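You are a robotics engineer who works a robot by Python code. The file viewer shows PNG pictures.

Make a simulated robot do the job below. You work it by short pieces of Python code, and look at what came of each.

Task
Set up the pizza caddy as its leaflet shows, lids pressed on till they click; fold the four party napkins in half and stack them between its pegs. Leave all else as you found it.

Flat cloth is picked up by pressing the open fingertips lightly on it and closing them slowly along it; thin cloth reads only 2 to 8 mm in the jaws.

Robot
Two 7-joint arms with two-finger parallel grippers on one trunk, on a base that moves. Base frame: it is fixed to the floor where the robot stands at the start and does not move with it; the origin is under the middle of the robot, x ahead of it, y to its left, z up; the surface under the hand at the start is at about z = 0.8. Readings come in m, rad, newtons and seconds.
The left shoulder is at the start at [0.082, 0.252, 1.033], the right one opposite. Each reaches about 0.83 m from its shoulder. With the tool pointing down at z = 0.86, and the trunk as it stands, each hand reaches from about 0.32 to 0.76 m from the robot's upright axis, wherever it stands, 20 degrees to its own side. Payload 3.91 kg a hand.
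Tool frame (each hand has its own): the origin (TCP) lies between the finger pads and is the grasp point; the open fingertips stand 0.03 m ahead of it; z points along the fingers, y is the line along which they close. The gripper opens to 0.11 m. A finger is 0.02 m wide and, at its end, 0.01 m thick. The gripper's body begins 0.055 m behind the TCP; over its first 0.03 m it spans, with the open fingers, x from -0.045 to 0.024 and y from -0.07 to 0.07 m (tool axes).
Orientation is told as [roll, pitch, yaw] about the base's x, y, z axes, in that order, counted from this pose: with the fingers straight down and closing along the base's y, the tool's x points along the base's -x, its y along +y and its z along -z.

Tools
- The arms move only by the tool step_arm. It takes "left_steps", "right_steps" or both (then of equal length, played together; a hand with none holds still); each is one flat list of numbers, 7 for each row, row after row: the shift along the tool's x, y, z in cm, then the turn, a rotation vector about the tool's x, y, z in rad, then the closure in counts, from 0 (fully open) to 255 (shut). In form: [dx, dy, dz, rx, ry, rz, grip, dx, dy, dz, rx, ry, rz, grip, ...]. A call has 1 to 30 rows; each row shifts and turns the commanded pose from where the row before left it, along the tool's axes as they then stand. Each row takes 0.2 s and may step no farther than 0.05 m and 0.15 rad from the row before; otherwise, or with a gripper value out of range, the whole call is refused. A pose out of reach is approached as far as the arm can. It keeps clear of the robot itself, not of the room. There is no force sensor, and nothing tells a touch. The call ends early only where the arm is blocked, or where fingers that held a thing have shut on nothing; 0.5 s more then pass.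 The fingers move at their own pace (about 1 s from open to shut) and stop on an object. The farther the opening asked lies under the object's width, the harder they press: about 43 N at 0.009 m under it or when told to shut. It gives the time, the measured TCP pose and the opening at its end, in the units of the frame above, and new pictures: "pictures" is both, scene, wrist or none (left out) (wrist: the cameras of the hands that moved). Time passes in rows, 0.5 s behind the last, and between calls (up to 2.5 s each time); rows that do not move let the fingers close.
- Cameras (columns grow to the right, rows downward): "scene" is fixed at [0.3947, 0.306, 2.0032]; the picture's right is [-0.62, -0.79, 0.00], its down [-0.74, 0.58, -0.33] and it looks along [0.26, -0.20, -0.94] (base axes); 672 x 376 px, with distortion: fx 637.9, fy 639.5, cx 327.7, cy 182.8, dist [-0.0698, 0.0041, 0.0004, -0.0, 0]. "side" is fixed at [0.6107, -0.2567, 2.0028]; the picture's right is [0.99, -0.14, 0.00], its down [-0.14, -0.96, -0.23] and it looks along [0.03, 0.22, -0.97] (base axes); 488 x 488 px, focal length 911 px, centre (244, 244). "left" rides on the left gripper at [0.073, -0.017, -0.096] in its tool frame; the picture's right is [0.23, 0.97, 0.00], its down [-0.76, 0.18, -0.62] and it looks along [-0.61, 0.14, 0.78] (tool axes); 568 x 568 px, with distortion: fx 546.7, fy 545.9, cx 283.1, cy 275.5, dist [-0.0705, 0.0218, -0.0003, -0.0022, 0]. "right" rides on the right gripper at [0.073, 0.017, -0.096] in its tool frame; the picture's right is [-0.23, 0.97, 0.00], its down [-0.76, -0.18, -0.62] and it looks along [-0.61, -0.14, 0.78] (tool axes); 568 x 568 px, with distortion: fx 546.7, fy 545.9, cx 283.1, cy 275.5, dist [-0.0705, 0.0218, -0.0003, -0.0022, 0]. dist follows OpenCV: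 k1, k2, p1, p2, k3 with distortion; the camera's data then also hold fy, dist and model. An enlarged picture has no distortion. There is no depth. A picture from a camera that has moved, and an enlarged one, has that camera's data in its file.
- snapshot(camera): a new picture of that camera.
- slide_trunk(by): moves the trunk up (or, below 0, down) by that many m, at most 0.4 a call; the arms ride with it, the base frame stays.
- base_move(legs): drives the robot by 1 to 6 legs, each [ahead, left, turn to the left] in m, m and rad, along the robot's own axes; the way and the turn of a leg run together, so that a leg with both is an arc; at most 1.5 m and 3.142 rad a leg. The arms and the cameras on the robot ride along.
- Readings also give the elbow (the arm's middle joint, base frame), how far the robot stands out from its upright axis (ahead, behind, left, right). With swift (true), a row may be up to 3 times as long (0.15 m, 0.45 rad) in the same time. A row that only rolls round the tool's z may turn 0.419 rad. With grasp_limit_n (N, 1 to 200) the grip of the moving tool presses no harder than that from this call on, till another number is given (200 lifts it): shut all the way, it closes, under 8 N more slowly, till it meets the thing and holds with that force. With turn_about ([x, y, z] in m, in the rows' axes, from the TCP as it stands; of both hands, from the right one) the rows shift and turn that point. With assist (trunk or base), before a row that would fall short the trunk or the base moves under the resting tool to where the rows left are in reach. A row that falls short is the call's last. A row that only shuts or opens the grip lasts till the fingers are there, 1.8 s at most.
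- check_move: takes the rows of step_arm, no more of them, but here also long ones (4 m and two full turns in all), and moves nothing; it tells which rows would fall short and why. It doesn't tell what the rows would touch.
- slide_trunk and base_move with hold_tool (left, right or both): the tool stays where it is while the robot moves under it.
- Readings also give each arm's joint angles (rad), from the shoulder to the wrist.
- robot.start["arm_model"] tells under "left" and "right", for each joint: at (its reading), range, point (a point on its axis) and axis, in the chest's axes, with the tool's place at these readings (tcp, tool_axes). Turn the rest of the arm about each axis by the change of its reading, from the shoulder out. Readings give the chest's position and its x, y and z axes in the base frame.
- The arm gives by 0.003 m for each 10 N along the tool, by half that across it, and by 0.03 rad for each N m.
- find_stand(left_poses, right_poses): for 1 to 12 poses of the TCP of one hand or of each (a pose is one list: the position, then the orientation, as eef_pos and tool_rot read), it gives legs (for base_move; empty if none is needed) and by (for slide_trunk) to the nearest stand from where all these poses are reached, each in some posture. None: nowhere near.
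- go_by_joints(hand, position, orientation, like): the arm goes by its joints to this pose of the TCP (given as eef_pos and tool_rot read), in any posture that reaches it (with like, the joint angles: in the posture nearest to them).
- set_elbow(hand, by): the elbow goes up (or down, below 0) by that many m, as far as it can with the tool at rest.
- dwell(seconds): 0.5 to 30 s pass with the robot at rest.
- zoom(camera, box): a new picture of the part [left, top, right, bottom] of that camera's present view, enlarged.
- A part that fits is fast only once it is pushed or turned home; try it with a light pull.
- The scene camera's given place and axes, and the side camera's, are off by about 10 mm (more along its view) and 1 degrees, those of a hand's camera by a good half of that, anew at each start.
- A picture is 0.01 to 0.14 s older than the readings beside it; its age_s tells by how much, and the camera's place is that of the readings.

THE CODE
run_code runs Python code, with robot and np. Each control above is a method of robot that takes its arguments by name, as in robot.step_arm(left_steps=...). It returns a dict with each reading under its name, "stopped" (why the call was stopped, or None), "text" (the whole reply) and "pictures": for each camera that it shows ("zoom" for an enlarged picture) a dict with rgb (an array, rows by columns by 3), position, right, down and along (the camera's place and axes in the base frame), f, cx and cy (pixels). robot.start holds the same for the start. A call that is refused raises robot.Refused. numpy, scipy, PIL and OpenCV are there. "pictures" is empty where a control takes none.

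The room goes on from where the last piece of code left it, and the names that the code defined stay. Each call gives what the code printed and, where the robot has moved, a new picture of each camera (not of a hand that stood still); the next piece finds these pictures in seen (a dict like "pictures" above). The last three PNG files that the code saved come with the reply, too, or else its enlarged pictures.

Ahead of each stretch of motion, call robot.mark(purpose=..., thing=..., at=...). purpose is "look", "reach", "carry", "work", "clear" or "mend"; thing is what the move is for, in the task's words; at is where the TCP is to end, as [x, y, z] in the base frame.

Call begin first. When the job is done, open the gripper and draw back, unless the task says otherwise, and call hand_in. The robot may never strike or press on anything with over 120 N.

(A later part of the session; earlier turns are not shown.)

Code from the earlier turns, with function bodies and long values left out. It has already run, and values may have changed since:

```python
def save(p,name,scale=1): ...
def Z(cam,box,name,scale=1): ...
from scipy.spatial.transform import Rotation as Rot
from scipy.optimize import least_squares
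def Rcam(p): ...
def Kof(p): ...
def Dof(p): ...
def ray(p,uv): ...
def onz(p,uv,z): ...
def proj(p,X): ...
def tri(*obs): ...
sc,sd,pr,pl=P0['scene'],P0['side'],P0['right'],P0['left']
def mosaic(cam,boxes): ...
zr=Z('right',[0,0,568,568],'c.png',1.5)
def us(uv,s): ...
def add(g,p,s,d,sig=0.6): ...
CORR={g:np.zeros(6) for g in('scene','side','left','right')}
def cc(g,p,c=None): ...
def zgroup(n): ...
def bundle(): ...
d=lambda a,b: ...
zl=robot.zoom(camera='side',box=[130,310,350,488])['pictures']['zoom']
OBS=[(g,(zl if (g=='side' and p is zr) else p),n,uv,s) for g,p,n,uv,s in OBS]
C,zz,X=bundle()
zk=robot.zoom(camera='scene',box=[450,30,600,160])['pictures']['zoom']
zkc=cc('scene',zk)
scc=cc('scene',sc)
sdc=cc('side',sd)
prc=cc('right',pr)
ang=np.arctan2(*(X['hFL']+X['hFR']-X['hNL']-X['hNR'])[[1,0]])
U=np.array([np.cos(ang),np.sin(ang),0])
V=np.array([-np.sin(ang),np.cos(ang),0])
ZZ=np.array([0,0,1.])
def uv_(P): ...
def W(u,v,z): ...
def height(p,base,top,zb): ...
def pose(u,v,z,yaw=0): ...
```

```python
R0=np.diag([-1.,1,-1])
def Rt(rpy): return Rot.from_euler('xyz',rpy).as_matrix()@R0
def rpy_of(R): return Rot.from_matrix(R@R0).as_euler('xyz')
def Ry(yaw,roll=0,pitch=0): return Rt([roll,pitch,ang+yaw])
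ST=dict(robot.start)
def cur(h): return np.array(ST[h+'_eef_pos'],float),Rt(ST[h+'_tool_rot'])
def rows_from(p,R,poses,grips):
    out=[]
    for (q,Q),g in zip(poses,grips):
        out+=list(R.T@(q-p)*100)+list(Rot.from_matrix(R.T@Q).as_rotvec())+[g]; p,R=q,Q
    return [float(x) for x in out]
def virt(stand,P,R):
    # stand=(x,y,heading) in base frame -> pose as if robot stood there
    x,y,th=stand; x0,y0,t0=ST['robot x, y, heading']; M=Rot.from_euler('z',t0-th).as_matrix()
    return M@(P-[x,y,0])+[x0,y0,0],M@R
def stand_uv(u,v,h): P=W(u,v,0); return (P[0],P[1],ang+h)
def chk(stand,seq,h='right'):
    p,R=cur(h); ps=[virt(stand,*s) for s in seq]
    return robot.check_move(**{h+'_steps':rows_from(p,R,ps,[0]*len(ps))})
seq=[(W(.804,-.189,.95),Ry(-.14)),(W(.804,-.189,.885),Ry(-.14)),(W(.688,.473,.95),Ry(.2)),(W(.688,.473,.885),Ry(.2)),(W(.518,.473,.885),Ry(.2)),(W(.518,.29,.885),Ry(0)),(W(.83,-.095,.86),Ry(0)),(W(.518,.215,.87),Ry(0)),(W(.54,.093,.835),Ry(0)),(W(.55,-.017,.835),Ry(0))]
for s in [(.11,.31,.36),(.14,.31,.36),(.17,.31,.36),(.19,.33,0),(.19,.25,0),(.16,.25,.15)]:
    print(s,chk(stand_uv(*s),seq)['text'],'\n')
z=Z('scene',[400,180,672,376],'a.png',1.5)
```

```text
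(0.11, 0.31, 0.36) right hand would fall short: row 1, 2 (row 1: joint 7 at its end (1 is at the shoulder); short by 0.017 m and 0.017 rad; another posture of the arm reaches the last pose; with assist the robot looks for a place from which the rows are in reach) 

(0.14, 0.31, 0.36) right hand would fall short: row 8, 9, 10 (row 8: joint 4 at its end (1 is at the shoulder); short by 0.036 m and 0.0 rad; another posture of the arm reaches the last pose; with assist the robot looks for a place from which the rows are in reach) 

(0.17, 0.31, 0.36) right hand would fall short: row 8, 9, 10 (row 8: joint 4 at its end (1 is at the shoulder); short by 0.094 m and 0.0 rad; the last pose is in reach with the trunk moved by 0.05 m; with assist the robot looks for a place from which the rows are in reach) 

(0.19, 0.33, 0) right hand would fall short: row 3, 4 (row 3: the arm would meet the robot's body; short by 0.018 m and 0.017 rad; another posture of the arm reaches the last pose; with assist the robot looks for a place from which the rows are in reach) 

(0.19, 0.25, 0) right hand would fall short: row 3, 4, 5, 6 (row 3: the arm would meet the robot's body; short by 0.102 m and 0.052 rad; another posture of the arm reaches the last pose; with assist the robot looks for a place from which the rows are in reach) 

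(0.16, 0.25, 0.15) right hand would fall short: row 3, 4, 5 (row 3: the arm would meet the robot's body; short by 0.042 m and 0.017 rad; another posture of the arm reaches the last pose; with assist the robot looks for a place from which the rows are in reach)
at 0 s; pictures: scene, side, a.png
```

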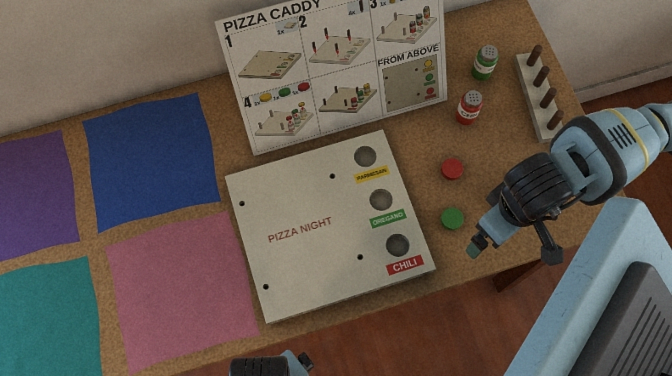

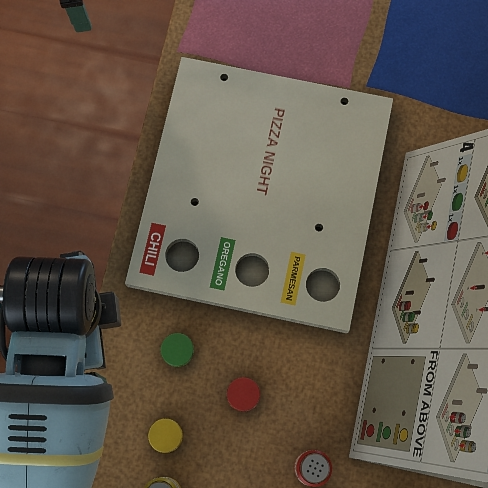

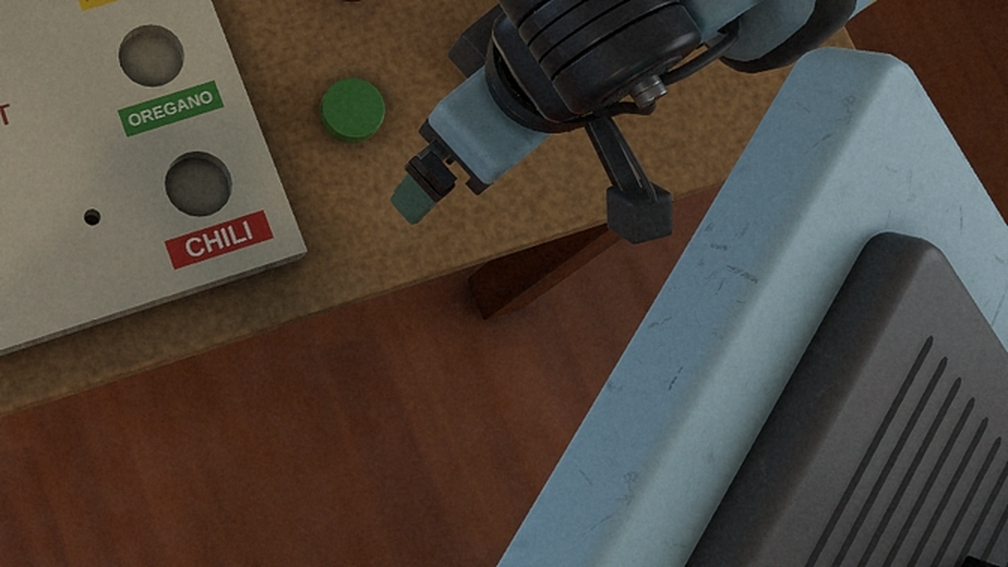

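```python
def fs(stand,seq,h='right'):
    ps=[virt(stand,*s) for s in seq]
    r=robot.find_stand(**{h+'_poses':[list(map(float,np.r_[p,rpy_of(R)])) for p,R in ps]}); return r['text'].replace('\n',' ')
seq=[(W(.804,-.189,.93),Ry(.15)),(W(.804,-.189,.885),Ry(.15)),(W(.688,.473,.93),Ry(.36)),(W(.688,.473,.885),Ry(.36)),(W(.518,.473,.93),Ry(.36)),(W(.518,.29,.885),Ry(.36)),(W(.83,-.095,.86),Ry(.2)),(W(.83,-.095,.96),Ry(.2)),(W(.518,.215,.87),Ry(.2)),(W(.54,.093,.835),Ry(.2)),(W(.55,-.017,.835),Ry(.2))]
for s in [(.11,.31,.36),(.13,.28,.36),(.15,.31,.36),(.17,.28,.36),(.2,.28,.36),(.2,.31,.18),(.17,.33,.18),(.2,.36,0),(.10,.28,.5)]:
    print(s,fs(stand_uv(*s),seq),'|',chk(stand_uv(*s),seq)['text'][:150])
```

```text
(0.11, 0.31, 0.36) legs: [[0.15, -0.075, 0.0]] by: 0.2 | right hand would fall short: row 1, 2, 3, 7, 8 (row 1: joint 7 at its end (1 is at the shoulder); short by 0.095 m and 0.035 rad; another posture of t
(0.13, 0.28, 0.36) legs: [[0.15, 0.0, 0.0]] by: 0.2 | right hand would fall short: row 1, 2, 3, 8, 10, 11 (row 1: joint 7 at its end (1 is at the shoulder); short by 0.054 m and 0.017 rad; another posture
(0.15, 0.31, 0.36) legs: [[0.0, -0.075, 0.0], [0.0, 0.0, 0.524]] by: 0.2 | right hand would fall short: row 1, 2, 3, 7, 8, 9, 10, 11 (row 1: joint 7 at its end (1 is at the shoulder); short by 0.071 m and 0.017 rad; another p
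(0.17, 0.28, 0.36) legs: [[0.0, -0.075, 0.0], [0.0, 0.0, 0.524]] by: 0.2 | right hand would fall short: row 1, 2, 9, 10, 11 (row 1: joint 7 at its end (1 is at the shoulder); short by 0.03 m and 0.0 rad; the last pose is in r
(0.2, 0.28, 0.36) legs: [[0.075, 0.0, 0.0]] by: 0.2 | right hand would fall short: row 1, 2, 9, 10, 11 (row 1: joint 7 at its end (1 is at the shoulder); short by 0.013 m and 0.0 rad; the last pose is in 
(0.2, 0.31, 0.18) legs: [[0.075, -0.075, 0.0], [0.0, 0.0, 0.262]] by: 0.2 | right hand would fall short: row 1, 2, 9, 10, 11 (row 1: joint 7 at its end (1 is at the shoulder); short by 0.036 m and 0.0 rad; the last pose is in 
(0.17, 0.33, 0.18) legs: [[0.15, -0.075, 0.0]] by: 0.2 | right hand would fall short: row 1, 2, 3, 7, 8, 10, 11 (row 1: joint 7 at its end (1 is at the shoulder); short by 0.071 m and 0.0 rad; another postur
(0.2, 0.36, 0) legs: [[0.075, -0.075, 0.0], [0.0, 0.0, 0.262]] by: 0.2 | right hand would fall short: row 1, 2, 3, 7, 8, 10 (row 1: joint 7 at its end (1 is at the shoulder); short by 0.081 m and 0.035 rad; another posture 
(0.1, 0.28, 0.5) legs: [[0.15, -0.075, 0.0]] by: 0.2 | right hand would fall short: row 1, 2, 3, 7, 8, 10, 11 (row 1: joint 7 at its end (1 is at the shoulder); short by 0.083 m and 0.035 rad; another post
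at 0 s; pictures: scene, side
```

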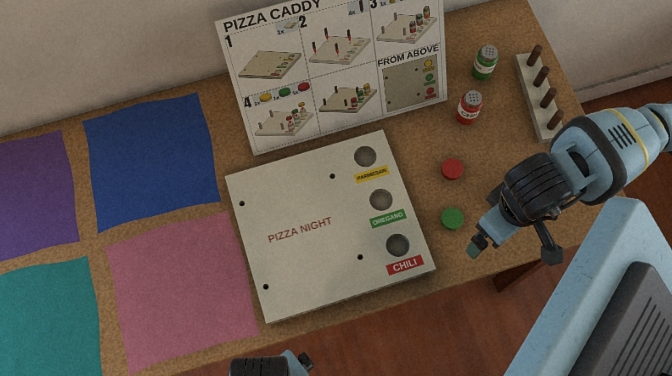

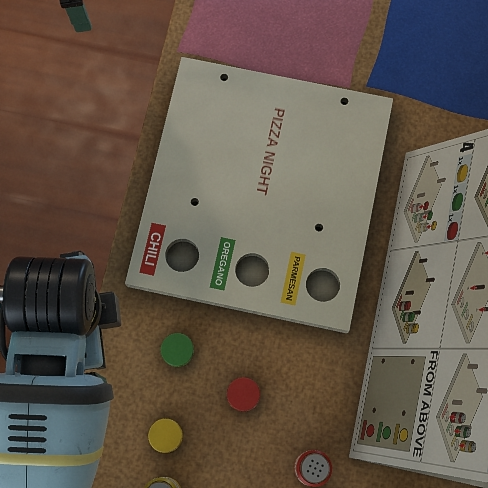

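```python
def mkseq(yr,yh):
    return [(W(.655,-.168,.93),Ry(yr)),(W(.804,-.189,.93),Ry(yr)),(W(.804,-.189,.885),Ry(yr)),(W(.688,.29,.94),Ry(yh)),(W(.688,.473,.93),Ry(yh)),(W(.688,.473,.885),Ry(yh)),(W(.518,.473,.94),Ry(yh)),(W(.518,.473,.885),Ry(yh)),(W(.518,.29,.94),Ry(yh)),(W(.518,.29,.885),Ry(yh)),(W(.83,-.095,.86),Ry(yr)),(W(.83,-.095,.96),Ry(yr)),(W(.613,.215,.87),Ry(yh)),(W(.518,.215,.93),Ry(yh)),(W(.518,.215,.87),Ry(yh)),(W(.54,.093,.835),Ry(0)),(W(.55,-.017,.835),Ry(0))]
for s in [(.09,.27,.36),(.11,.28,.36),(.12,.31,.36),(.13,.30,.28),(.15,.32,.2),(.08,.25,.45)]:
    for yr,yh in[(-.3,.36),(-.45,.6)]:
        print(s,yr,yh,chk(stand_uv(*s),mkseq(yr,yh))['text'][:140])
```

```text
(0.09, 0.27, 0.36) -0.3 0.36 every row is in reach
(0.09, 0.27, 0.36) -0.45 0.6 every row is in reach
(0.11, 0.28, 0.36) -0.3 0.36 every row is in reach
(0.11, 0.28, 0.36) -0.45 0.6 every row is in reach
(0.12, 0.31, 0.36) -0.3 0.36 right hand would fall short: row 16 (row 16: joint 4 at its end (1 is at the shoulder); short by 0.105 m and 0.297 rad; another posture of t
(0.12, 0.31, 0.36) -0.45 0.6 right hand would fall short: row 16 (row 16: joint 4 at its end (1 is at the shoulder); short by 0.105 m and 0.489 rad; another posture of t
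(0.13, 0.3, 0.28) -0.3 0.36 every row is in reach
(0.13, 0.3, 0.28) -0.45 0.6 every row is in reach
(0.15, 0.32, 0.2) -0.3 0.36 every row is in reach
(0.15, 0.32, 0.2) -0.45 0.6 every row is in reach
(0.08, 0.25, 0.45) -0.3 0.36 every row is in reach
(0.08, 0.25, 0.45) -0.45 0.6 every row is in reach
at 0 s; pictures: scene, side
```

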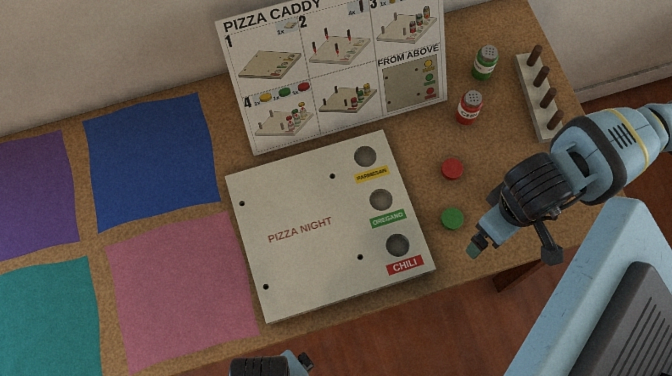

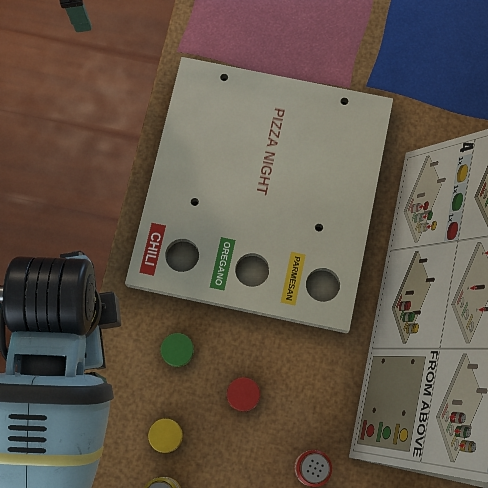

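```python
NAP0=[robot.zoom(camera='scene',box=b)['pictures']['zoom'] for b in ([60,80,240,245],[90,195,280,376],[0,115,130,376])]
zl0=robot.zoom(camera='left',box=[0,0,568,568])['pictures']['zoom']
def upd(r):
    for k,v in r.items():
        if k not in('pictures','text'): ST[k]=v
    if r.get('stopped'): print('STOPPED:',r['stopped'])
    return r
def show(h):
    p,R=cur(h); e=np.array(ST[h+'_tool_rot'])-[0,0,ang]
    print(h,'uvz',uv_(p),'rpy',e,'open',ST[h+'_opening'],'q',ST[h+'_joint angles'],'t',ST['time_s'])
robot.mark(purpose='reach',thing='pegs',at=[0.64,0.133,1.013])
r=upd(robot.base_move(legs=[[0.19,0.222,0.0]])); print(r['text'])
save(NAP0[0],'a.png'); 
```

```text
time_s: 2.7
left_eef_pos: [0.672, 0.571, 0.9917]
left_tool_rot: [0.004, -0.002, -0.002]
left_opening: 0.1099
left_joint angles: [0.002, 2.206, 0.719, 1.824, 2.075, -1.468, 0.621]
left_elbow: [0.4082, 0.7291, 1.198]
right_eef_pos: [0.6384, 0.1317, 1.0134]
right_tool_rot: [0.0, -0.007, 0.005]
right_opening: 0.1099
right_joint angles: [2.532, 0.487, -1.496, 1.836, -1.192, 1.716, -1.756]
right_elbow: [0.5568, -0.16, 1.147]
trunk travel left (down, up): [-0.294, 0.22]
robot x, y, heading: [0.1879, 0.2187, 0.004]
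stands out: [0.53, 0.32, 0.59, 0.44]
chest position: [0.2533, 0.2204, 1.0448]
chest axes: [[0.8303, 0.0002, -0.5574], [0.0, 1.0, 0.0005], [0.5574, -0.0004, 0.8303]]
at 3 s; pictures: scene, right, left, side, a.png
```

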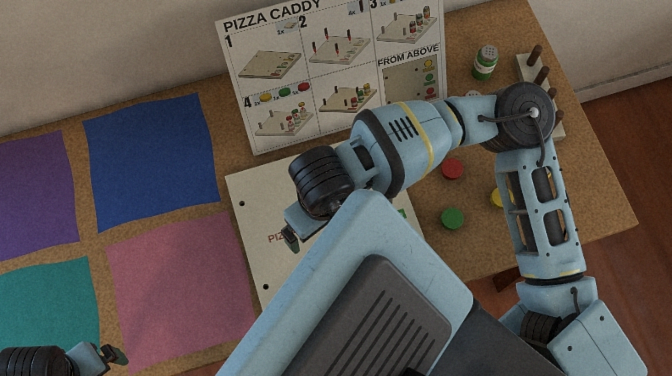

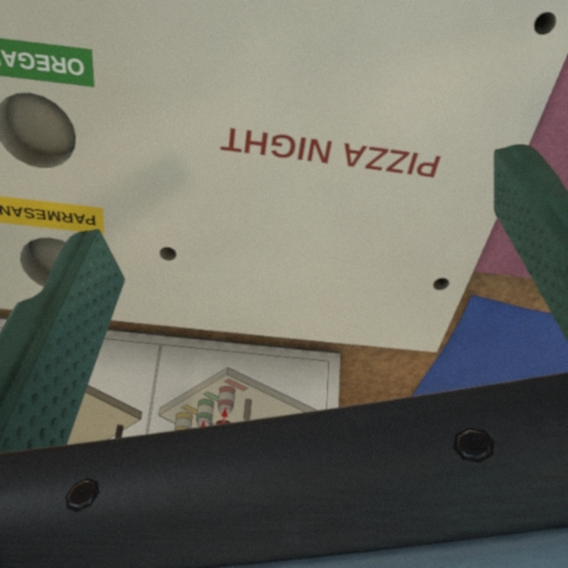

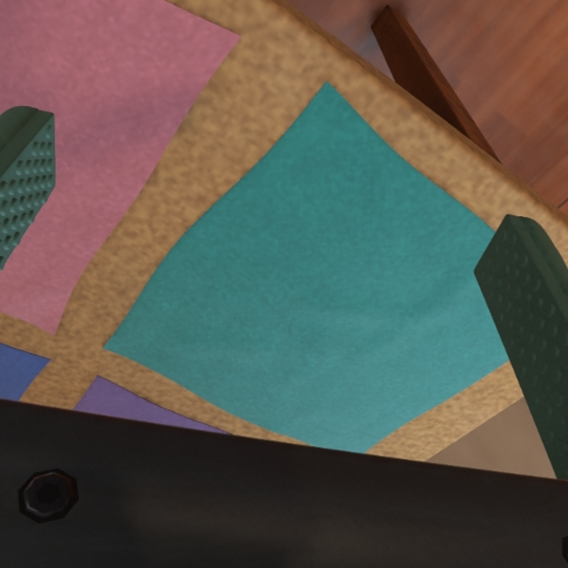

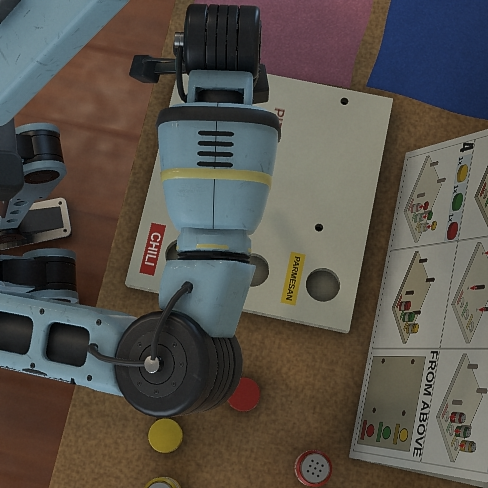

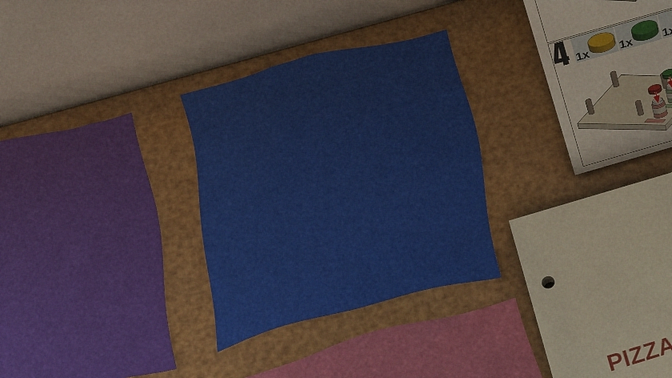

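```python
from scipy.ndimage import map_coordinates, gaussian_filter, gaussian_filter1d
def snap(cam): return robot.snapshot(camera=cam)['pictures'][cam]
def zoom_at(cam,uv,half):
    Wd,H={'scene':(672,376),'side':(488,488)}.get(cam,(568,568))
    x=min(max(uv[0],half),Wd-half); y=min(max(uv[1],half),H-half)
    return robot.zoom(camera=cam,box=[int(x-half),int(y-half),int(x+half),int(y+half)])['pictures']['zoom']
def circfit(p,c,r,span=.45,sign=1,chan=None,arc=None,iters=3,fixr=False):
    # p: corrected picture; circle in the horizontal plane through c; sign=+1: brighter outside, 0: any colour edge
    im=gaussian_filter(p['rgb'].astype(float),(1.2,1.2,0)); c=np.array(c,float)
    th=np.linspace(0,2*np.pi,72,endpoint=False) if arc is None else np.linspace(arc[0],arc[1],50)
    D=np.c_[np.cos(th),np.sin(th),0*th]; r0=r
    for it in range(iters):
        rr=np.linspace(r*(1-span),r*(1+span),81)
        pts=c+D[:,None]*rr[None,:,None]; uv=proj(p,pts.reshape(-1,3))
        v=np.stack([map_coordinates(im[...,k],[uv[:,1],uv[:,0]],order=1,mode='nearest').reshape(len(th),-1) for k in range(3)],-1)
        g=gaussian_filter1d(v,1.5,axis=1,order=1)
        g=np.linalg.norm(g,axis=2) if sign==0 else sign*(g.mean(2) if chan is None else g@np.array(chan))
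        E=(c+D*rr[g.argmax(1)][:,None])[:,:2]
        s=least_squares(lambda x:np.linalg.norm(E-x[:2],axis=1)-(r0 if fixr else x[2]),[c[0],c[1],r],loss='cauchy',f_scale=.00015,x_scale=.001)
        c[:2]=s.x[:2]; r=s.x[2]; span*=.55
    return c,r,float(np.median(np.abs(s.fun))),E
p1=seen['right']; l1=seen['left']; side1=seen['side']; scene1=seen['scene']
tiles=[]
for n,uv in dict(hNL=(545,22),hFR=(168,254),hFL=(441,284)).items():
    zq=zoom_at('right',uv,47); q=cc('right',zq); c0=onz(cc('right',p1),uv,X[n][2])
    c,r,e,E=circfit(q,c0,.0053); print(n,c,X[n],r,e); OBS.append(('right',zq,n,tuple(proj(q,c)[0]),3.0)); tiles.append(zq['rgb'])
save(np.hstack(tiles),'a.png',.7)
fa=zoom_at('right',(90,270),60); fb=zoom_at('right',(520,180),48)
save(np.hstack([fa['rgb'],fb['rgb']]),'b.png')
p,R=cur('right')
for zq in(fa,fb):
  for s in(-1,1):
    print([proj(cc('right',zq),p+R@np.array([x,s*y,.03]))[0].round(0) for x in(-.01,.01) for y in (.055,.065)])
```

```text
hNL [0.6532 0.2597 0.8276] [0.6516 0.2603 0.8276] 0.005539800564667289 2.109993195761623e-05
hFR [0.7471 0.0283 0.8276] [0.7456 0.0285 0.8276] 0.005533626185288802 1.6656796795957215e-05
hFL [0.8119 0.2    0.8276] [0.8105 0.2005 0.8276] 0.005529295614412012 1.9736352795990137e-05
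[array([430., 305.]), array([288., 331.]), array([296.,  50.]), array([144.,  81.])]
[array([2170.,  -24.]), array([2347.,  -57.]), array([2173., -336.]), array([2366., -376.])]
[array([-1982.,   824.]), array([-2154.,   857.]), array([-2145.,   517.]), array([-2329.,   554.])]
[array([123., 427.]), array([336., 387.]), array([126.,  49.]), array([359.,   1.])]
at 3 s; pictures: a.png, b.png
```

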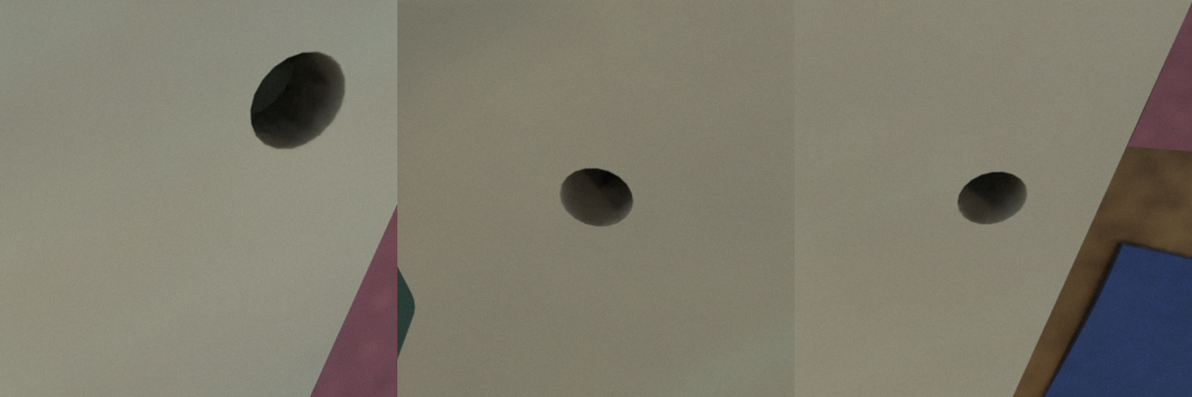

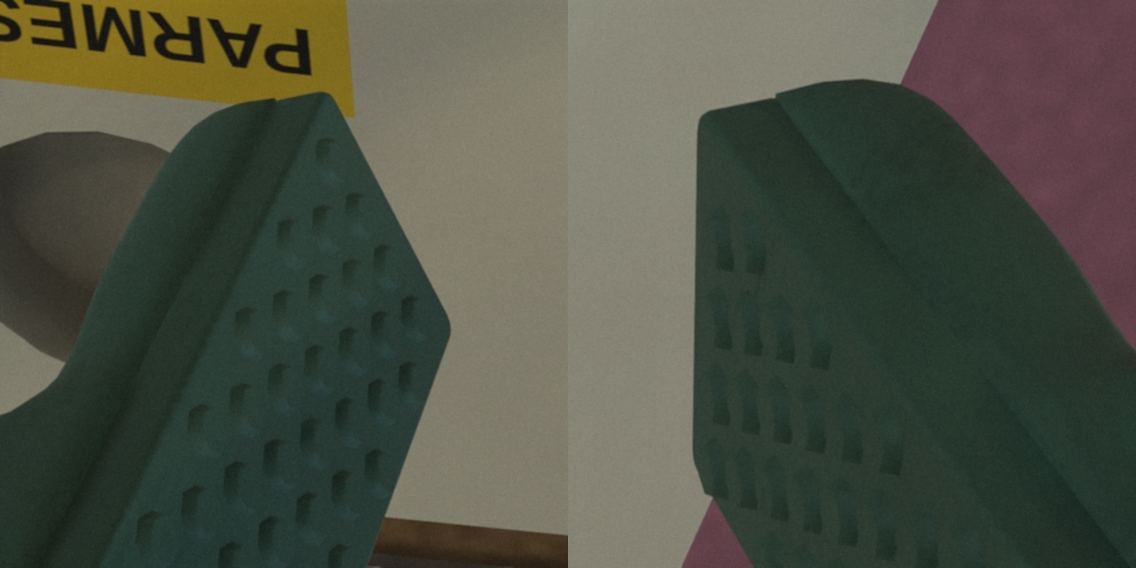

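```python
from scipy.spatial.transform import Slerp
GRIP={'left':0,'right':0}
def cnt(w): return float(np.clip(255*(1-w/.11),0,255))
def dense(p,R,g,wps,blend):
    # wps: (pos,R,grip or None,vmax per row)
    P=[p]+[np.array(w[0],float) for w in wps]; Q=[R]+[w[1] for w in wps]; G=[g]
    for w in wps: G.append(G[-1] if len(w)<3 or w[2] is None else w[2])
    Vm=[w[3] if len(w)>3 else .045 for w in wps]; n=len(wps)
    rv=[Rot.from_matrix(q@R.T).as_rotvec() for q in Q]
    S=np.array([np.r_[a,b,c] for a,b,c in zip(P,rv,G)])
    L=[max(np.linalg.norm(P[i+1]-P[i]),.3*np.linalg.norm(rv[i+1]-rv[i]),1e-5) for i in range(n)]
    bl=blend if np.ndim(blend) else [blend]*n
    out=[];vm=[];start=S[0]
    for i in range(n):
        if i<n-1:
            a=S[i+1]+(S[i]-S[i+1])*min(.5 if i else .9,bl[i]/L[i]); b=S[i+1]+(S[i+2]-S[i+1])*min(.5,bl[i]/L[i+1])
        else: a=S[i+1]
        for t in np.linspace(0,1,60,endpoint=False): out.append(start+(a-start)*t); vm.append(Vm[i])
        if i<n-1:
            for t in np.linspace(0,1,40,endpoint=False): out.append((1-t)**2*a+2*t*(1-t)*S[i+1]+t*t*b); vm.append(Vm[i]+(Vm[i+1]-Vm[i])*t)
            start=b
    out.append(S[-1]); vm.append(Vm[-1]); return np.array(out),np.array(vm)
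def timing(Ds,vm,acc=.016):
    ds=np.max([np.maximum(np.linalg.norm(np.diff(D[:,:3],axis=0),axis=1),.33*np.linalg.norm(np.diff(D[:,3:6],axis=0),axis=1)) for D in Ds],0)+1e-9
    v=vm.copy(); v[0]=v[-1]=min(.002,vm.min())
    for i in range(1,len(v)): v[i]=min(v[i],np.sqrt(v[i-1]**2+2*acc*ds[i-1]))
    for i in range(len(v)-2,-1,-1): v[i]=min(v[i],np.sqrt(v[i+1]**2+2*acc*ds[i]))
    t=np.r_[0,np.cumsum(2*ds/(v[1:]+v[:-1]))]; N=max(1,int(np.ceil(t[-1]-.05)))
    ts=np.linspace(0,t[-1],N+1)[1:]
    return [np.stack([np.interp(ts,t,D[:,k]) for k in range(7)],1) for D in Ds]
CMD={}
def base_pose(h):
    p,R=cur(h)
    if h in CMD and np.linalg.norm(CMD[h][0]-p)<.02: return CMD[h]
    return p,R
def plan(paths,blend=.04,acc=.016):
    hs=list(paths); st={h:base_pose(h) for h in hs}
    dd=[dense(*st[h],GRIP[h],paths[h],blend) for h in hs]
    T=timing([x[0] for x in dd],np.min([x[1] for x in dd],0),acc); rows={}
    for h,t in zip(hs,T):
        rows[h]=rows_from(*st[h],[(x[:3],Rot.from_rotvec(x[3:6]).as_matrix()@st[h][1]) for x in t],np.clip(t[:,6].round(),0,255))
    return rows
def go(blend=.04,acc=.016,check=False,kw={},**paths):
    rows=plan(paths,blend,acc); n=len(next(iter(rows.values())))//7
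    if check:
        k=max(1,int(np.ceil(n/30)))
        if k>1: rows=plan({h:[(w[0],w[1],None,.045*k) for w in paths[h]] for h in paths},blend,acc*k*k)
        return n,robot.check_move(**{h+'_steps':rows[h][:210] for h in rows})['text']
    for i in range(0,n,30):
        r=upd(robot.step_arm(**{h+'_steps':rows[h][7*i:7*(i+30)] for h in rows},**kw))
        if r['stopped']:
            print(r['text']); CMD.clear()
            for h in rows: GRIP[h]=rows[h][7*min(i+29,n-1)+6]
            return r
    for h in rows:
        GRIP[h]=rows[h][-1]; CMD[h]=(np.array(paths[h][-1][0],float),paths[h][-1][1]); show(h)
        print('   rows',n,'err mm',(uv_(cur(h)[0]-CMD[h][0])*1000).round(1))
    return r
def grip(kw={},n=1,**g):
    r=upd(robot.step_arm(**{h+'_steps':[0,0,0,0,0,0,round(g[h])]*n for h in g},**kw))
    for h in g: GRIP[h]=round(g[h]); show(h)
    return r
def mark(purpose,thing,at): robot.mark(purpose=purpose,thing=thing,at=[round(float(x),4) for x in at])
FING=[('right',fa,cur('right'),(.01,-.055),(328,90)),('right',fa,cur('right'),(-.01,-.055),(453,327)),('right',fb,cur('right'),(.01,.055),(132,113)),('right',fb,cur('right'),(-.01,.055),(125,462))]
PEG=[W(.6555,-.1677,.883),W(.7053,-.1749,.883),W(.7547,-.182,.883),W(.8039,-.1886,.883)]
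YR=-.3
tgt=PEG[0]+[0,0,.055]
path=[(tgt+[0,0,.04],Ry(YR),cnt(.045)),(tgt,Ry(YR))]
print(go(right=path,check=True))
mark('reach','peg',tgt); r=go(right=path,blend=.08)
```

```text
(15, 'every row is in reach')
right uvz [ 0.6564 -0.1671  0.9373] rpy [ 0.      0.     -0.2976] open 0.0461 q [2.491, 1.684, -1.58, 1.707, -1.564, 1.89, -2.459] t 6.1
   rows 15 err mm [ 0.9  0.6 -0.7]
at 6 s; pictures: scene, right, side
```

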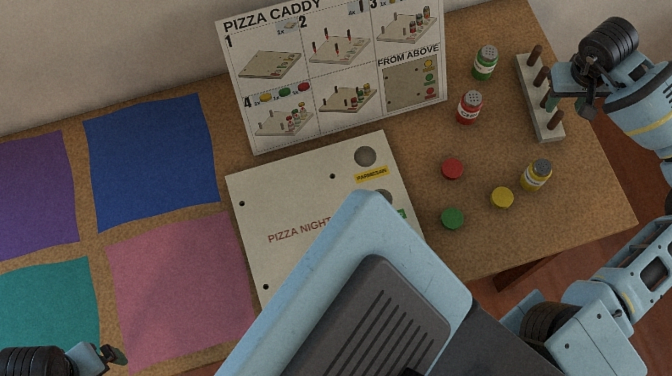

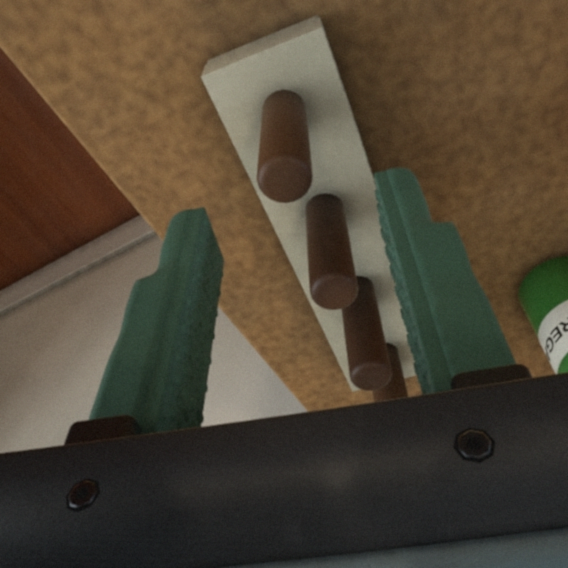

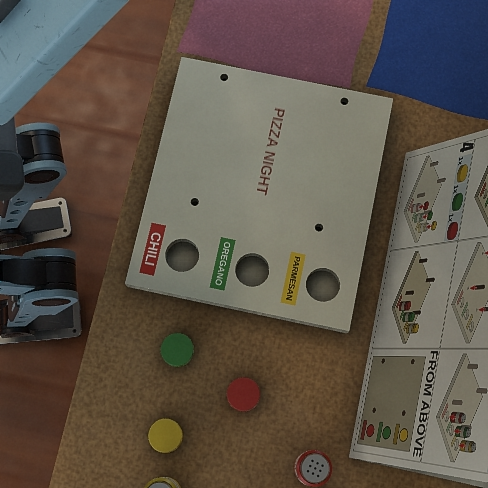

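```python
p2=seen['right']; scene2=seen['scene']; pose2=cur('right')
za=zoom_at('right',(290,140),140); save(za,'a.png',1.6)
zb=zoom_at('right',(195,235),50); zc=zoom_at('right',(390,200),50); save(np.hstack([zb['rgb'],zc['rgb']]),'b.png')
zd2=zoom_at('right',(345,300),110); save(zd2,'c.png',1.5)
zparm=robot.zoom(camera='scene',box=[430,140,570,240])['pictures']['zoom']
```

```text
at 6 s; pictures: a.png, b.png, c.png
```

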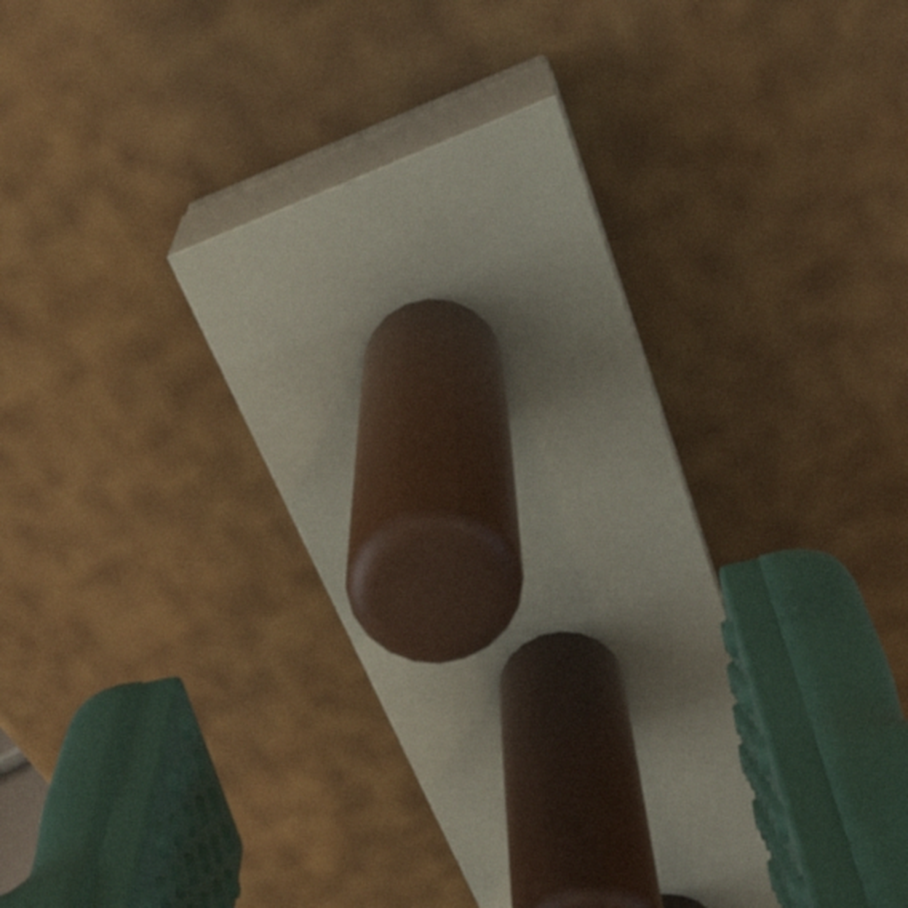

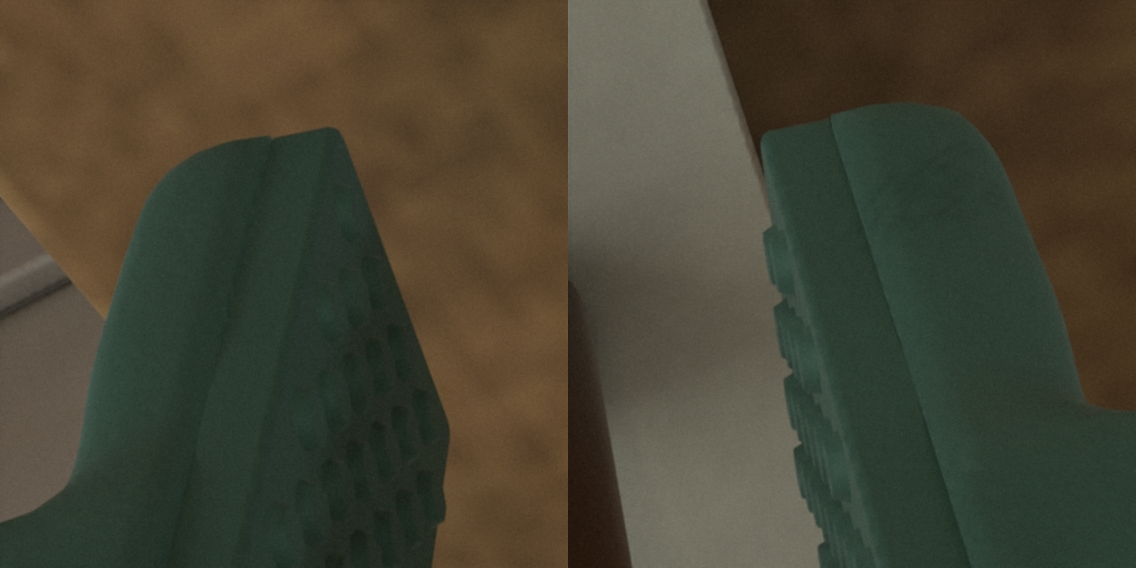

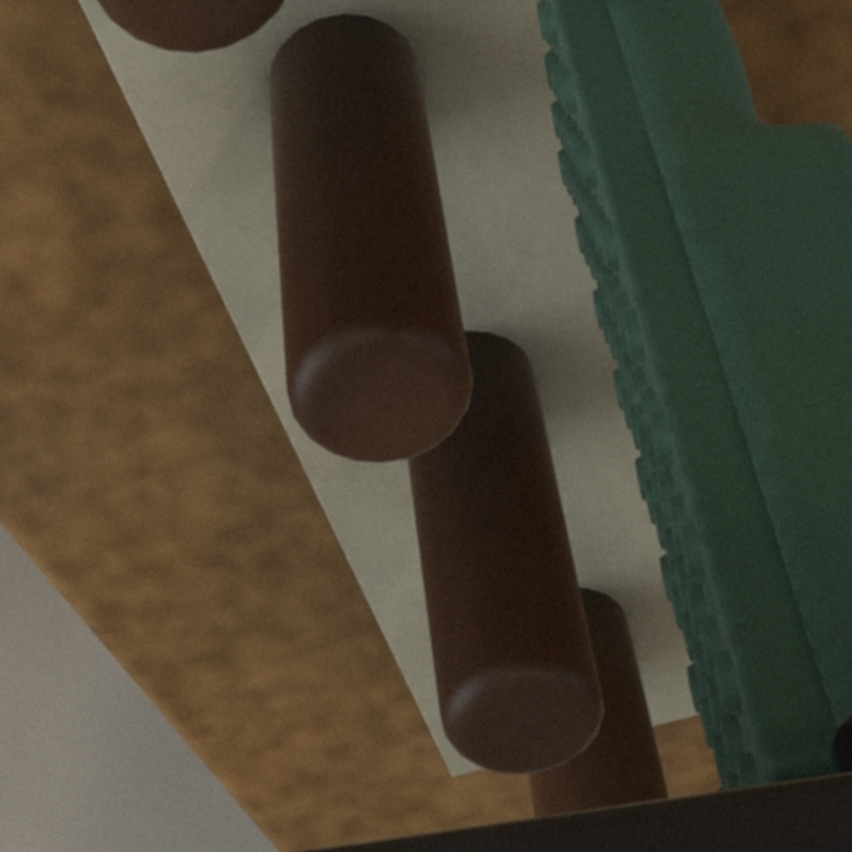

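```python
FING+=[('right',zb,pose2,(.01,-.02305),(340,125)),('right',zb,pose2,(-.01,-.02305),(451,428)),('right',zc,pose2,(.01,.02305),(193,133))]
add('right',za,1.6,dict(rkNL=(558,96),rkNR=(167,259),pgT0=(435,585),pgB0=(432,365)),1.2)
add('right',zd2,1.5,dict(pgT1=(380,393),pgT2=(522,718),rkFR=(453,776)),2)
add('scene',zk,1.5,dict(rkNL=(576,477),rkFL=(462,112),pgT0=(652,364),pgT1=(621,267),pgT2=(590,173),pgT3=(560,82),pgB0=(611,421)),1.2)
add('right',p1,1,dict(oBL=(92,49),oTL=(95,86),pBL=(102,208),bFL=(440,352),blueNR=(472,295)),.7)
add('left',l1,1,dict(pinkNL=(241,36),pinkFL=(55,335),blueNL=(51,359),purpNR=(97,376),tealFR=(103,347),tealNR=(328,82)),1.0)
add('scene',sc,1,dict(pinkFL=(104,245),blueNL=(99,233),purpNR=(79.5,240),tealFR=(86,256)),0.8)
def zgroup(n):
    if n[:3]=='lid': return 'zl'
    if n[:4] in('pink','blue','teal','purp'): return 'zn'
    if n[:3]=='top': return 'zs'
    if n[:3]=='pgT': return 'zp'
    if n[:2]=='rk' or n[:3]=='pgB': return 'zr'
    return 'zb'
def stopkey(g,p): return (g,)+tuple(np.round(p['position'],3))
def bundle():
    names=sorted({o[2] for o in OBS}); zg=['zb','zl','zn','zs','zp','zr']; G=list(CORR); z0=[.827,.814,.802,.872,.882,.822]
    stops=sorted({stopkey(o[0],o[1]) for o in OBS if o[0] in('left','right')})
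    x0=[np.concatenate([CORR[g] for g in G]),z0,[.01,0,.03],np.zeros(6*len(stops))]; k0=33+6*len(stops)
    for n in names:
        o=[o for o in OBS if o[2]==n][0]; x0.append(onz(cc(o[0],o[1]),o[3],z0[zg.index(zgroup(n))])[:2])
    x0=np.concatenate(x0)
    def un(x):
        C={g:x[6*i:6*i+6] for i,g in enumerate(G)}; zz=dict(zip(zg,x[24:30]))
        return C,zz,{n:np.r_[x[k0+2*i:k0+2+2*i],zz[zgroup(n)]] for i,n in enumerate(names)},x[30:33],{s:x[33+6*i:39+6*i] for i,s in enumerate(stops)}
    groups={}
    for o in OBS: groups.setdefault(id(o[1]),[]).append(o)
    def f(x):
        C,zz,X,fg,E=un(x); r=[]
        for os_ in groups.values():
            g,p=os_[0][:2]; q=cc(g,p,C[g]+E.get(stopkey(g,p),0))
            r+=list(((proj(q,[X[o[2]] for o in os_])-[o[3] for o in os_])/np.array([o[4] for o in os_])[:,None]).ravel())
        for g,p,(tp,tR),(fx,fy),uv in FING:
            r+=list((proj(cc(g,p,C[g]),tp+tR@[np.sign(fx)*fg[0],fy+np.sign(fy)*fg[1],fg[2]])[0]-uv)/4)
        r+=list((fg-[.01,0,.03])/[.0007,.0007,.001])
        for g in G:
            sp,sr=([.007,.007,.014],.012) if g in('scene','side') else ([.004,.004,.005],.008)
            r+=list(C[g][:3]/sp)+list(C[g][3:]/sr)
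        for e in E.values(): r+=list(e[:3]/.002)+list(e[3:]/.004)
        return np.array(r)
    s=least_squares(f,x0,x_scale=0.01,loss='soft_l1',f_scale=2); print('rms',np.sqrt(np.mean(s.fun**2)))
    return un(s.x)
C,zz,X,fg,E=bundle(); CORR.update(C); print(C,zz,fg); 
for k in E: print(k,E[k])
for n in X:
    if n[:2] in('pg','rk','hN','hF'): print(n,uv_(X[n]))
def cw(g,p): return cc(g,p,CORR[g]+E.get(stopkey(g,p),0))
def intool(g,p,pose,P):
    # world point -> true tool frame, by way of the fitted camera of that stop
    q=cw(g,p); c=(P-q['position'])@Rcam(q); q0=cc(g,p); return pose[1].T@(q0['position']+Rcam(q0)@c-pose[0])
for n in('pgT0','pgB0','pgT1','pgT2','pgT3'): print(n,intool('right',p2,pose2,X[n]))
for g,p,(tp,tR),(fx,fy),uv in FING: print((proj(cc(g,p),tp+tR@[np.sign(fx)*fg[0],fy+np.sign(fy)*fg[1],fg[2]])[0]-uv).round(1),end='')
```

```text
rms 0.5529837917918726
{'scene': array([-0.0008,  0.0025,  0.0052,  0.0206, -0.0038,  0.0058]), 'side': array([-0.0079,  0.0022, -0.0023,  0.0059, -0.0019,  0.0056]), 'left': array([ 0.0012,  0.0014,  0.0041,  0.0023,  0.0023, -0.0126]), 'right': array([-0.0018, -0.0017, -0.01  ,  0.0079, -0.0071, -0.0038])} {'zb': np.float64(0.8287323797671915), 'zl': np.float64(0.8155267894495511), 'zn': np.float64(0.8030752782051431), 'zs': np.float64(0.8741317173137201), 'zp': np.float64(0.8824348448983403), 'zr': np.float64(0.8243356171998588)} [0.0096 0.0008 0.03  ]
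('left', np.float64(0.411), np.float64(0.333), np.float64(1.087)) [ 0.     -0.0001  0.0007  0.0012  0.0003 -0.0023]
('left', np.float64(0.599), np.float64(0.554), np.float64(1.087)) [ 0.0003  0.0004 -0.     -0.0006  0.0002 -0.0003]
('right', np.float64(0.376), np.float64(-0.072), np.float64(1.108)) [-0.0002  0.0007  0.0001 -0.0007  0.0006 -0.    ]
('right', np.float64(0.507), np.float64(-0.33), np.float64(1.032)) [-0.0006 -0.0006 -0.0002  0.0011 -0.0002 -0.0012]
('right', np.float64(0.564), np.float64(0.148), np.float64(1.108)) [-0.0002  0.0005  0.0001  0.0016  0.0009  0.0007]
hFL [0.6856 0.4715 0.8287]
hFR [0.6855 0.2877 0.8287]
hNL [0.5159 0.4718 0.8287]
hNR [0.5155 0.288  0.8287]
pgB0 [ 0.6532 -0.1707  0.8243]
pgT0 [ 0.6539 -0.1703  0.8824]
pgT1 [ 0.7039 -0.178   0.8824]
pgT2 [ 0.7536 -0.1854  0.8824]
pgT3 [ 0.8027 -0.1923  0.8824]
rkFL [ 0.8302 -0.1715  0.8243]
rkFR [ 0.824  -0.2218  0.8243]
rkNL [ 0.6328 -0.1422  0.8243]
rkNR [ 0.6255 -0.1922  0.8243]
pgT0 [ 0.0006 -0.0033  0.0546]
pgB0 [ 0.0011 -0.0039  0.1127]
pgT1 [-0.0495  0.004   0.0545]
pgT2 [-0.0992  0.0114  0.0545]
pgT3 [-0.1482  0.0191  0.0544]
[-4.   2.4][-5.1  0.8][-4.6  0.5][-0.   0.9][ 3.  -1.7][ 4.5 -1. ][ 4.4 -1.4]
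at 6 s; pictures: none, as the robot has not moved
```

```python
p,R=pose2; pm=CMD['right'][0]
off=p+R@np.array([.0008,-.0035,.0546])-X['pgT0']; print('told-world offset',off)
PEGT=[X['pgT%d'%i]+off for i in range(4)]
g0=PEGT[0]+[0,0,-.008]+(pm-p)*[1,1,0]*.5
mark('reach','peg',g0); go(right=[(g0+[0,0,.035],Ry(YR)),(g0,Ry(YR),None,.025)],blend=.015)
grip(right=255)
pg=snap('right'); save(pg,'a.png')
```

```text
told-world offset [ 0.0007 -0.0002  0.0003]
right uvz [ 0.6548 -0.1698  0.8737] rpy [ 0.      0.002  -0.2956] open 0.0461 q [2.379, 1.731, -1.663, 1.745, -1.583, 1.696, -2.471] t 7.2
   rows 4 err mm [ 0.7  0.8 -1. ]
right uvz [ 0.6548 -0.1699  0.8736] rpy [ 0.      0.002  -0.2956] open 0.0168 q [2.379, 1.731, -1.663, 1.745, -1.583, 1.696, -2.471] t 7.9
at 8 s; pictures: scene, right, side, a.png
```

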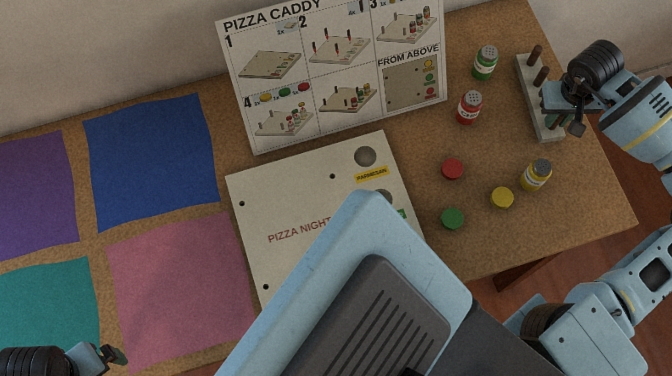

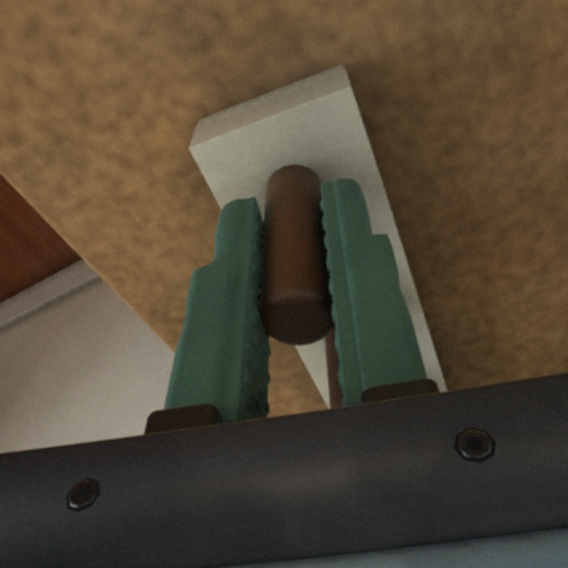

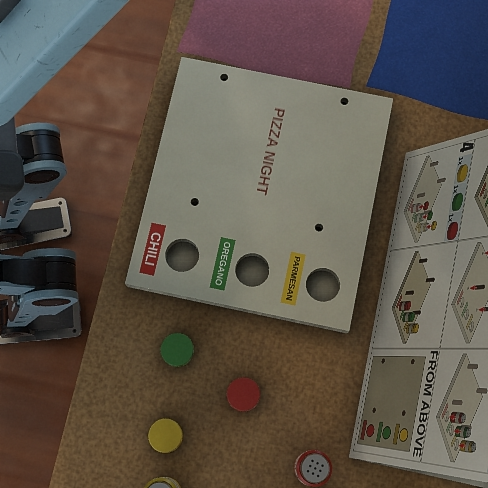

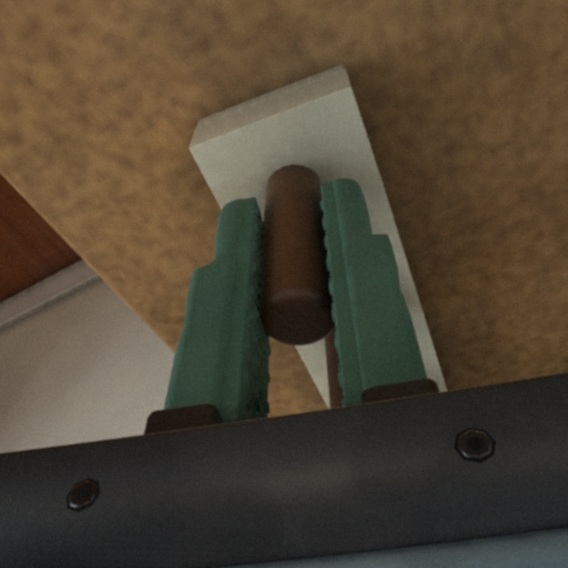

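```python
pose3=cur('right'); z3=zoom_at('right',(280,190),140)
mark('carry','peg',g0+[0,0,.05]); go(right=[(g0+[0,0,.02],Ry(YR),None,.012),(g0+[0,0,.05],Ry(YR),None,.03)])
z4=zoom_at('right',(290,190),70); save(z4,'a.png',1.5); save(z3,'b.png',1.6); pose4=cur('right')
```

```text
right uvz [ 0.6548 -0.1698  0.9247] rpy [ 0.      0.002  -0.2956] open 0.0168 q [2.407, 1.702, -1.541, 1.717, -1.562, 1.847, -2.468] t 9.1
   rows 4 err mm [ 0.7  0.8 -0. ]
at 9 s; pictures: scene, right, side, a.png, b.png
```

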